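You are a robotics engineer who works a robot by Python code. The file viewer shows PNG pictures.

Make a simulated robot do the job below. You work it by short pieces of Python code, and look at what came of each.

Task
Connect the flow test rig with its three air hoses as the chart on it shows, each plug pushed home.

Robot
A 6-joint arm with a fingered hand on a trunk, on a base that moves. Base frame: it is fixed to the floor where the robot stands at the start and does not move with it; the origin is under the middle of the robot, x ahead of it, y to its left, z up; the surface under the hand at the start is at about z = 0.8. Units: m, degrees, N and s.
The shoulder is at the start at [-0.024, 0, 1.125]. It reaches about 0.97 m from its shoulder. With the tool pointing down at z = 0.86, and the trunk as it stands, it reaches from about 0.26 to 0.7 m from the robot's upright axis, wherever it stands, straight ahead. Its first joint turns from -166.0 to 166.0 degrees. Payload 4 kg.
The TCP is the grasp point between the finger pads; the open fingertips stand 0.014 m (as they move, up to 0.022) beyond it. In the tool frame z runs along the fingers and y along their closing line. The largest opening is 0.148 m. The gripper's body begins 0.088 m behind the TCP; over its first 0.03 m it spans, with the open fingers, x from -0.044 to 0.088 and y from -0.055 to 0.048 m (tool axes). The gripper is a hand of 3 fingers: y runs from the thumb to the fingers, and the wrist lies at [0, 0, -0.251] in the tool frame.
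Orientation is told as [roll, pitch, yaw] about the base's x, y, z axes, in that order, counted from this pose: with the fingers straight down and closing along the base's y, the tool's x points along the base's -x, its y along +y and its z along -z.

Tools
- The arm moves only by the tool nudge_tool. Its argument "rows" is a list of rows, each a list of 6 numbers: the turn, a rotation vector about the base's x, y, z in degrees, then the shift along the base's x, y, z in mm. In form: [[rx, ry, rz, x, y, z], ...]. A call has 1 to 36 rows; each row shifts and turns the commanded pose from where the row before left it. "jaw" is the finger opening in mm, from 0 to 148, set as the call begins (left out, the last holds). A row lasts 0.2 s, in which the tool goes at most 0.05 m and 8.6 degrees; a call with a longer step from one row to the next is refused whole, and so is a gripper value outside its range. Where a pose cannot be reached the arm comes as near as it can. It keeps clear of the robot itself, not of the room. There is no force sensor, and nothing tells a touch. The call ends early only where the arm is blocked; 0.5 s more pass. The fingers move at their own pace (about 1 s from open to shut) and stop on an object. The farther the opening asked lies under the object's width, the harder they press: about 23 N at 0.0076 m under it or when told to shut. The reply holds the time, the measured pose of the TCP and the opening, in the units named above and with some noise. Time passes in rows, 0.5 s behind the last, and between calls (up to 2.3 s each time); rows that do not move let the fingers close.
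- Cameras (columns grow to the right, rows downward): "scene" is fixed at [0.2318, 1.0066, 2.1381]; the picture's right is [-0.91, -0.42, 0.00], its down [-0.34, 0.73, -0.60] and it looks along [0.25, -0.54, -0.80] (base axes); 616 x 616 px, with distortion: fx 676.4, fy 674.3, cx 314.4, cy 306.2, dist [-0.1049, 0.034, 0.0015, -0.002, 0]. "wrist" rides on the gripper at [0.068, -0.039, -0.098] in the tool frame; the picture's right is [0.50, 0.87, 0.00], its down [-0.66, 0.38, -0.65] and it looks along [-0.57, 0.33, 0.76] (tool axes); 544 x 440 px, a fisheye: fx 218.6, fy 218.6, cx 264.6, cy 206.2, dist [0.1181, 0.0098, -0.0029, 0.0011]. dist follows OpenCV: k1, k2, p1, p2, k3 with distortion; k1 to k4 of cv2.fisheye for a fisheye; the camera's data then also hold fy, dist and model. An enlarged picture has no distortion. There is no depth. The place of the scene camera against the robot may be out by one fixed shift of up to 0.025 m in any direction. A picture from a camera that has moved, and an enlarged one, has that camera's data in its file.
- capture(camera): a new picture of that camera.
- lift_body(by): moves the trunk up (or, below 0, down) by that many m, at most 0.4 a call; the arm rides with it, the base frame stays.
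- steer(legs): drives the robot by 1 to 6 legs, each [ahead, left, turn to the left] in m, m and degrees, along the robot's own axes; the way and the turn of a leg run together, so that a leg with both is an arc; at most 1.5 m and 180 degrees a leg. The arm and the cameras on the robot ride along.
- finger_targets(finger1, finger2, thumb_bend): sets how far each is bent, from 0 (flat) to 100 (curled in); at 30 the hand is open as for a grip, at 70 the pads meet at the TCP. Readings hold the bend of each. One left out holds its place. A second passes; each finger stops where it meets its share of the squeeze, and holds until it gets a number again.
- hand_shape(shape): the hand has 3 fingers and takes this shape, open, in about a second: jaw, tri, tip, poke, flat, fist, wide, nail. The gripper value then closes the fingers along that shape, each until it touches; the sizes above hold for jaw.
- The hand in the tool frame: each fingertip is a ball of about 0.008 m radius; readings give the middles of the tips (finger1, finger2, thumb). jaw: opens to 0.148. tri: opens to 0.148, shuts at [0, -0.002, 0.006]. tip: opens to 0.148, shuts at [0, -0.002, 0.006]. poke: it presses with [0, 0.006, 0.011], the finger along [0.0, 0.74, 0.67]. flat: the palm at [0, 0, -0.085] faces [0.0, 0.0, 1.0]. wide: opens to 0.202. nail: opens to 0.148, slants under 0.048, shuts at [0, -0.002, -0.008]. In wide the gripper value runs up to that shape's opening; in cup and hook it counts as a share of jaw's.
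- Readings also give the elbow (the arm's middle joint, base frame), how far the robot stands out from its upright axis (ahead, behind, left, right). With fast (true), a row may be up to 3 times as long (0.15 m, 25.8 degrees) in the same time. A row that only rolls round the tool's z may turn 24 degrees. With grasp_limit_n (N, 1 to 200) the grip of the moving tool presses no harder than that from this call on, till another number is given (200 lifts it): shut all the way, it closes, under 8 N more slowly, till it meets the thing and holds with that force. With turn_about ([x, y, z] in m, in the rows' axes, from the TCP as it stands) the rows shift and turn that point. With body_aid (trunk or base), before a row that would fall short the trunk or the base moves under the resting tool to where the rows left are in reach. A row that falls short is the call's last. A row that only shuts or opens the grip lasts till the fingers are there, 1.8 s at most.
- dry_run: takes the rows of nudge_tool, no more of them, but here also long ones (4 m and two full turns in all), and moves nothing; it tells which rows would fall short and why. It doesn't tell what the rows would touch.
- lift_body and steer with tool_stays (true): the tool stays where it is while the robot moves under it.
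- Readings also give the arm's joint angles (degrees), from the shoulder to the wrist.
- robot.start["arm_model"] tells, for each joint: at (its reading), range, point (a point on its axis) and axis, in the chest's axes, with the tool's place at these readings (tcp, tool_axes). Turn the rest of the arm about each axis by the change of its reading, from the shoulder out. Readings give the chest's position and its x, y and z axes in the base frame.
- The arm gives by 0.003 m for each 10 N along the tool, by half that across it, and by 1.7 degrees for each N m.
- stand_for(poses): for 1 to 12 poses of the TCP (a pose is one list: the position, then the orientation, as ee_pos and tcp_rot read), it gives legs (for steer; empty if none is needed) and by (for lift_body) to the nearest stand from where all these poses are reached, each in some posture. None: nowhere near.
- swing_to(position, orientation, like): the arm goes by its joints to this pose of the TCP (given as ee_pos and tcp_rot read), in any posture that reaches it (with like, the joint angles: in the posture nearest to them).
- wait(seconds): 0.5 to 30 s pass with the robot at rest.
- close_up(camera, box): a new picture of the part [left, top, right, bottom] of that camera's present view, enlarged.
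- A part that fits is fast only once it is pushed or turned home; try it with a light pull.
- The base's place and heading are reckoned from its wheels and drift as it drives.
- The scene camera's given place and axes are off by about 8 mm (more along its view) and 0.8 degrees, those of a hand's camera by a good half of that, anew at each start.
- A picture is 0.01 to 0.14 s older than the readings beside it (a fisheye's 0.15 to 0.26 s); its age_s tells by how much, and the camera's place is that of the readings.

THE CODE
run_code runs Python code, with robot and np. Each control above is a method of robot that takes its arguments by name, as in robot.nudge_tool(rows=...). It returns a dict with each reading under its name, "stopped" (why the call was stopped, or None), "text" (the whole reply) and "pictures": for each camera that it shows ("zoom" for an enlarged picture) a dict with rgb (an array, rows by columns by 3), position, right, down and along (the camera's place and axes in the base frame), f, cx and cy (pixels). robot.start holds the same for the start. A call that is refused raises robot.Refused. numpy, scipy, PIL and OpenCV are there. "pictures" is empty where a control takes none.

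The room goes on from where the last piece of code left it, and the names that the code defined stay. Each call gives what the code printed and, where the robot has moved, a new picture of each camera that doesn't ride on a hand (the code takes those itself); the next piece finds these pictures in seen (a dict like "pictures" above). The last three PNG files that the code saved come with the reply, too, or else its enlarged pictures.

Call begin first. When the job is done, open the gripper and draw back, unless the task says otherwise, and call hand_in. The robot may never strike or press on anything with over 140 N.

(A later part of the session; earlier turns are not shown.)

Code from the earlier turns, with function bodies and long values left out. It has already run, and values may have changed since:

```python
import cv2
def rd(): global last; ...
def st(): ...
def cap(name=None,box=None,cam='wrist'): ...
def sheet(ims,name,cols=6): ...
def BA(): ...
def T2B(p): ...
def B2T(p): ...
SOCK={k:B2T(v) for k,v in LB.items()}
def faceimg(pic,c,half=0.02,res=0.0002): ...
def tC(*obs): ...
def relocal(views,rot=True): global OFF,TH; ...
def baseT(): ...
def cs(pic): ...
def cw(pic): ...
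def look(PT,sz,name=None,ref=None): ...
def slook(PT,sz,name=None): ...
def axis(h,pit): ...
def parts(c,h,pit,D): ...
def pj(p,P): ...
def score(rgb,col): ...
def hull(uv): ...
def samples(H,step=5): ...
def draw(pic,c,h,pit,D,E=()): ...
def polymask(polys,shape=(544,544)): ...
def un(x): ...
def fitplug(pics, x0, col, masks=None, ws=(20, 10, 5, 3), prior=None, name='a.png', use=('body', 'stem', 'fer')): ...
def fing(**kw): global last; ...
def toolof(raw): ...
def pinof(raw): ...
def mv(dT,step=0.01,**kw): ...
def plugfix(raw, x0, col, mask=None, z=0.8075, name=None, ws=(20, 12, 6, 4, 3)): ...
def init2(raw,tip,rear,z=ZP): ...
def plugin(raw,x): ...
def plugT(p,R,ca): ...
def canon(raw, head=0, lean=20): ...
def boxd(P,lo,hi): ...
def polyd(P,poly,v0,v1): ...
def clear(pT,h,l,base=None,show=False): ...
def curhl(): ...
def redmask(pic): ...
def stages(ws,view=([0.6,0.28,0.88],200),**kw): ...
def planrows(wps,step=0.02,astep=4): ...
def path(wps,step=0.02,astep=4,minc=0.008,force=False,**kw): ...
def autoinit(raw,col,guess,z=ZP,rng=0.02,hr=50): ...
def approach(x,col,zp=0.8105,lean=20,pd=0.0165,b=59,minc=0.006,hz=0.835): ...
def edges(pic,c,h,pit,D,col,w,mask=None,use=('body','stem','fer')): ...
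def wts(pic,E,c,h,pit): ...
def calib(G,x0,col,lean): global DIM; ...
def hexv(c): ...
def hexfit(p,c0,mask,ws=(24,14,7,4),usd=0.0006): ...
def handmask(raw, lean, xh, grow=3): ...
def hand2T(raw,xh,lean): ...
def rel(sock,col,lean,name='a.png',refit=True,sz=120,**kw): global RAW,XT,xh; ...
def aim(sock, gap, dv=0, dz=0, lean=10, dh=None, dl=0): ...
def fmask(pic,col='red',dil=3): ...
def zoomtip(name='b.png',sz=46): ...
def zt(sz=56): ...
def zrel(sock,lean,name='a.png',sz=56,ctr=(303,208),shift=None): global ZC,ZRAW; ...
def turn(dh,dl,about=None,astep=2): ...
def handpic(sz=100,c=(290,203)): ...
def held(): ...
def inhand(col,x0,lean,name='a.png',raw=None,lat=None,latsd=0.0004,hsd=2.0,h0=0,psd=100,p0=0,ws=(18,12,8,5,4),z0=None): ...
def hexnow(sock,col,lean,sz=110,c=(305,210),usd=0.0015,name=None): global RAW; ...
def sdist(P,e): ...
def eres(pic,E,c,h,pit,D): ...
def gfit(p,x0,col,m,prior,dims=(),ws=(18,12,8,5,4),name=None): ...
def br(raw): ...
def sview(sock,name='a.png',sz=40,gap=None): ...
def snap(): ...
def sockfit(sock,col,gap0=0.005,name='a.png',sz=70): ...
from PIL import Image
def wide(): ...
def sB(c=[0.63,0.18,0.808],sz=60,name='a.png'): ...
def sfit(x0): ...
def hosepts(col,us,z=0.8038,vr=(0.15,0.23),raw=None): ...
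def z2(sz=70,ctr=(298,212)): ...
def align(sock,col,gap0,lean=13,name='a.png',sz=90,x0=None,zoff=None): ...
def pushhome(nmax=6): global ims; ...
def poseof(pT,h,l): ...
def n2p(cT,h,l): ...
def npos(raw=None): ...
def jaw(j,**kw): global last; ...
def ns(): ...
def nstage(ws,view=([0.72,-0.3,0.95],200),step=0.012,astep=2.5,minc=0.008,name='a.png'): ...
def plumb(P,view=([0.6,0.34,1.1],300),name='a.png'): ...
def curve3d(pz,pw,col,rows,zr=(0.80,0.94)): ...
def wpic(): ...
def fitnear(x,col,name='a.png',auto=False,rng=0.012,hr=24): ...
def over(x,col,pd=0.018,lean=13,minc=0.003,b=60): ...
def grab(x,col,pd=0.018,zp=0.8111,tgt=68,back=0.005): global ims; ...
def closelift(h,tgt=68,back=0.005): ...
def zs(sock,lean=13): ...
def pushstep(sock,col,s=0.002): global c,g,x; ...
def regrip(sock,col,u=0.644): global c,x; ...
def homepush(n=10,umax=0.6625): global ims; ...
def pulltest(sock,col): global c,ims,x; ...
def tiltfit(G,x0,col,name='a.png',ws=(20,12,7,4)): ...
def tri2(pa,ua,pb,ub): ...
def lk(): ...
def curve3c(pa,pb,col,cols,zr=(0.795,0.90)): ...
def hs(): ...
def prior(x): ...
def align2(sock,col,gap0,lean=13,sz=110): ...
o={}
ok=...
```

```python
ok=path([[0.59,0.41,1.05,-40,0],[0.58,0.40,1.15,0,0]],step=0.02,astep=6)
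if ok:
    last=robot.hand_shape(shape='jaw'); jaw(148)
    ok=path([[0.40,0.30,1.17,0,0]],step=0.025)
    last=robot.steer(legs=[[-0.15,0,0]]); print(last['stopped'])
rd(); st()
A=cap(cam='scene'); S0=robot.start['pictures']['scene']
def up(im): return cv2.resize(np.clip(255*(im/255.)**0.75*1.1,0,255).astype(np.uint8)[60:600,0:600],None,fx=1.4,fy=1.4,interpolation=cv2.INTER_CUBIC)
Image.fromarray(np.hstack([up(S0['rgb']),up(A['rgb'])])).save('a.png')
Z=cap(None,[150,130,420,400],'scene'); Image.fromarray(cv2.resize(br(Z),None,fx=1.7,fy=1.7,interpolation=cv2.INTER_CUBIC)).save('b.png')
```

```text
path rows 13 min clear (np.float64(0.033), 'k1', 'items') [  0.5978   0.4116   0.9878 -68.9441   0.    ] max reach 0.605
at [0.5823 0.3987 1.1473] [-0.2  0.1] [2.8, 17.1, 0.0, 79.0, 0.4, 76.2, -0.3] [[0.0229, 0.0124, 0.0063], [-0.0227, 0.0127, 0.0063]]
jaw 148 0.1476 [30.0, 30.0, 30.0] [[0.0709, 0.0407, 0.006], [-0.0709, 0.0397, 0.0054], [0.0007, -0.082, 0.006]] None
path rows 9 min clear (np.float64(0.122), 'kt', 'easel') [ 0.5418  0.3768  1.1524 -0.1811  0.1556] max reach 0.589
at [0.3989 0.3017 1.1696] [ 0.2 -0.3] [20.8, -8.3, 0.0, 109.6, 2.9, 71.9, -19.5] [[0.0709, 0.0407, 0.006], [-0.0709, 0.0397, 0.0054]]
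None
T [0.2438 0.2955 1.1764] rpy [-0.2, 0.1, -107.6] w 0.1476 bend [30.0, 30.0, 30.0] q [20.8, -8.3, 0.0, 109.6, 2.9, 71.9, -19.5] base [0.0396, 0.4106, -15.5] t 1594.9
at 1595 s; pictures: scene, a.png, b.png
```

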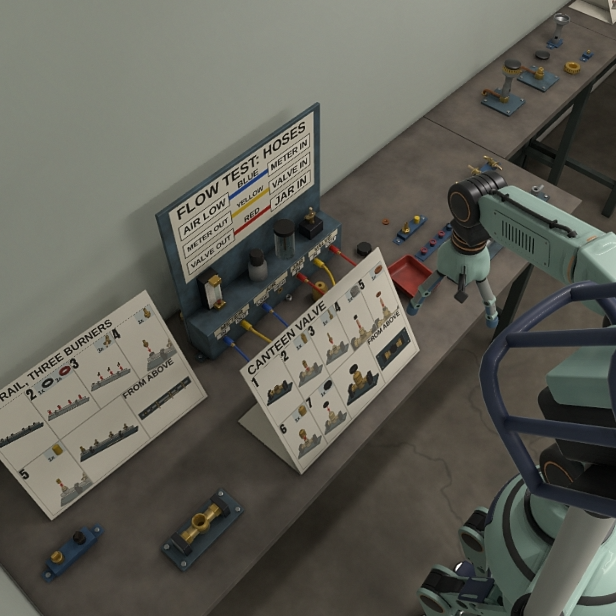

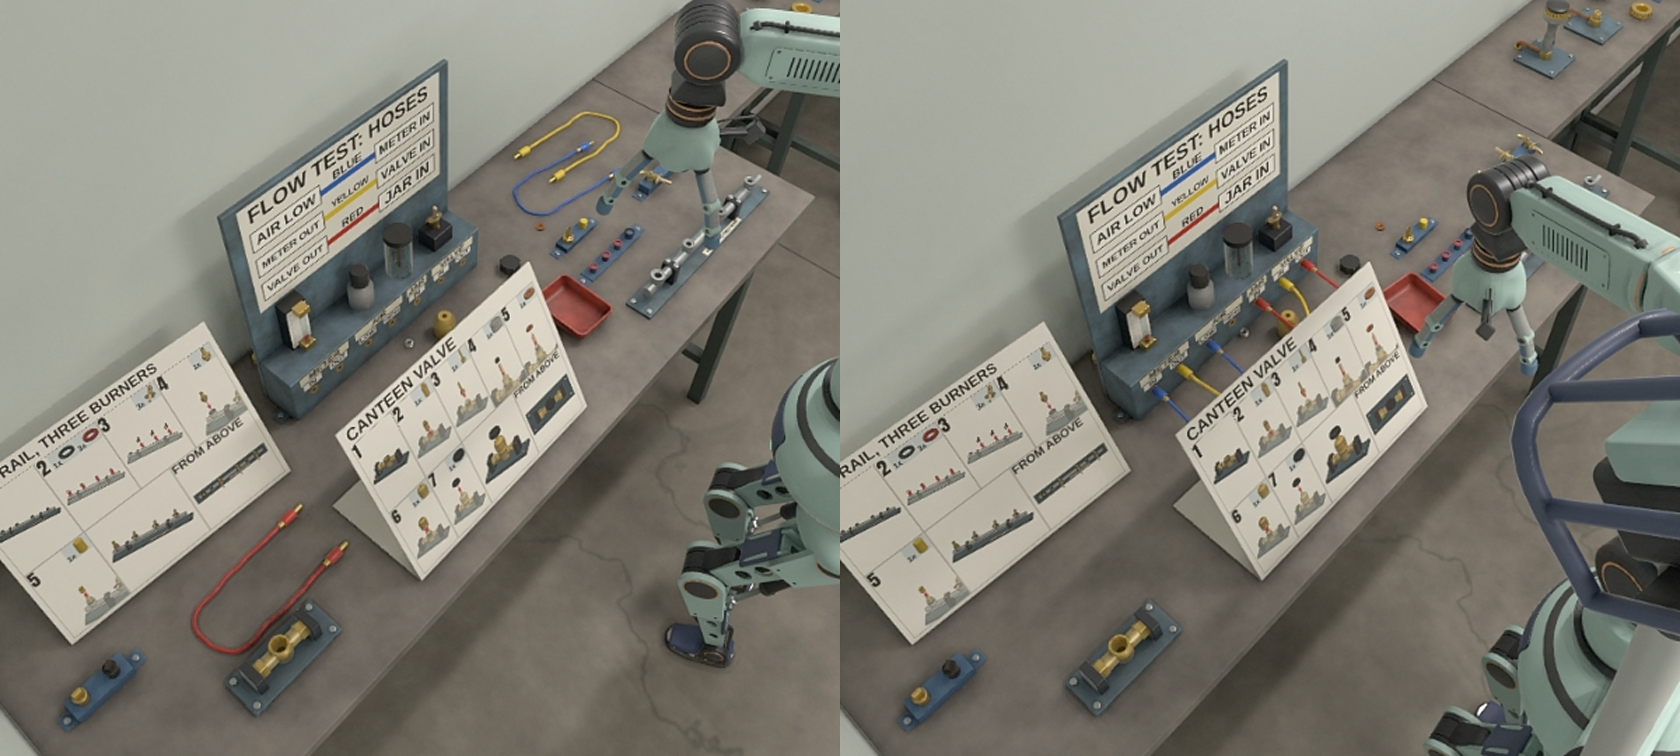

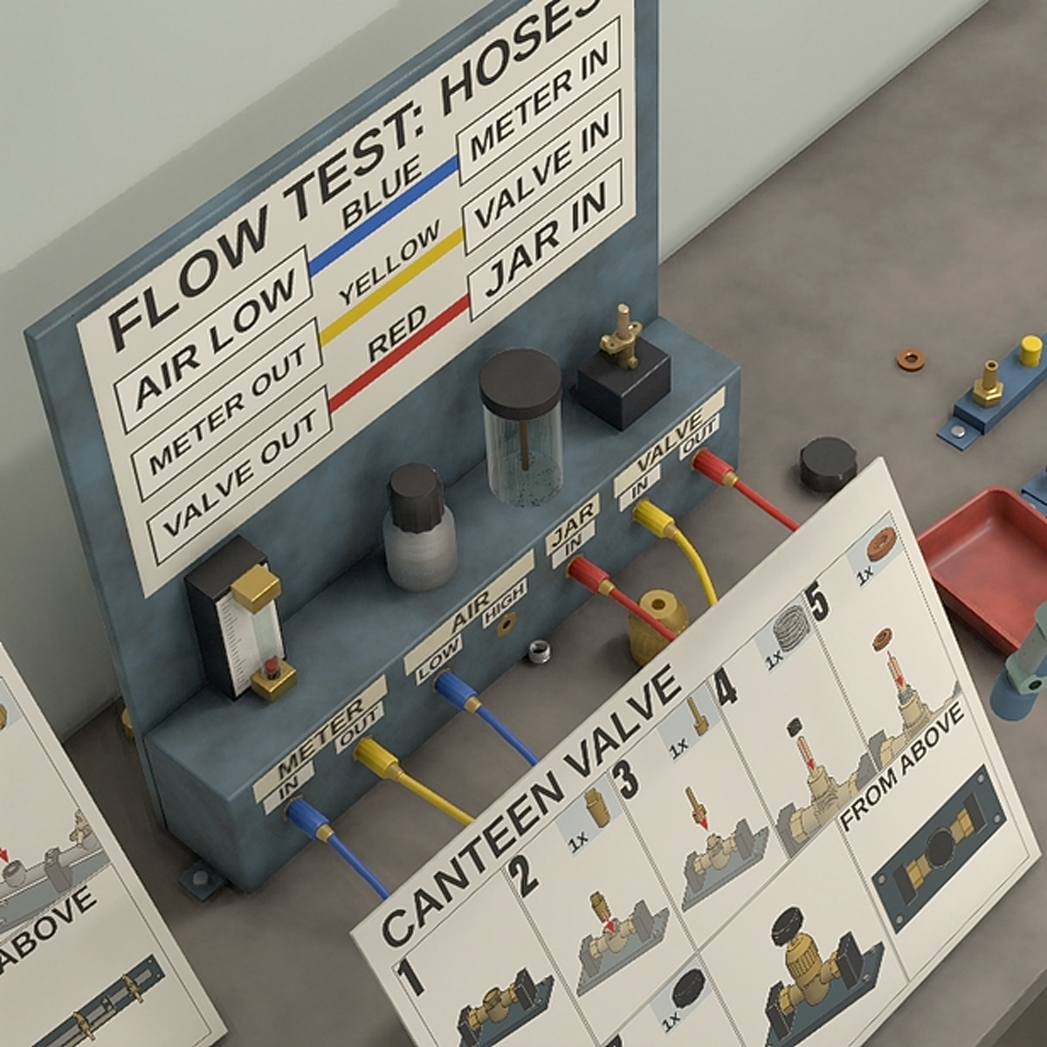

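Request:
hand_in()

```text
Handed in.
```

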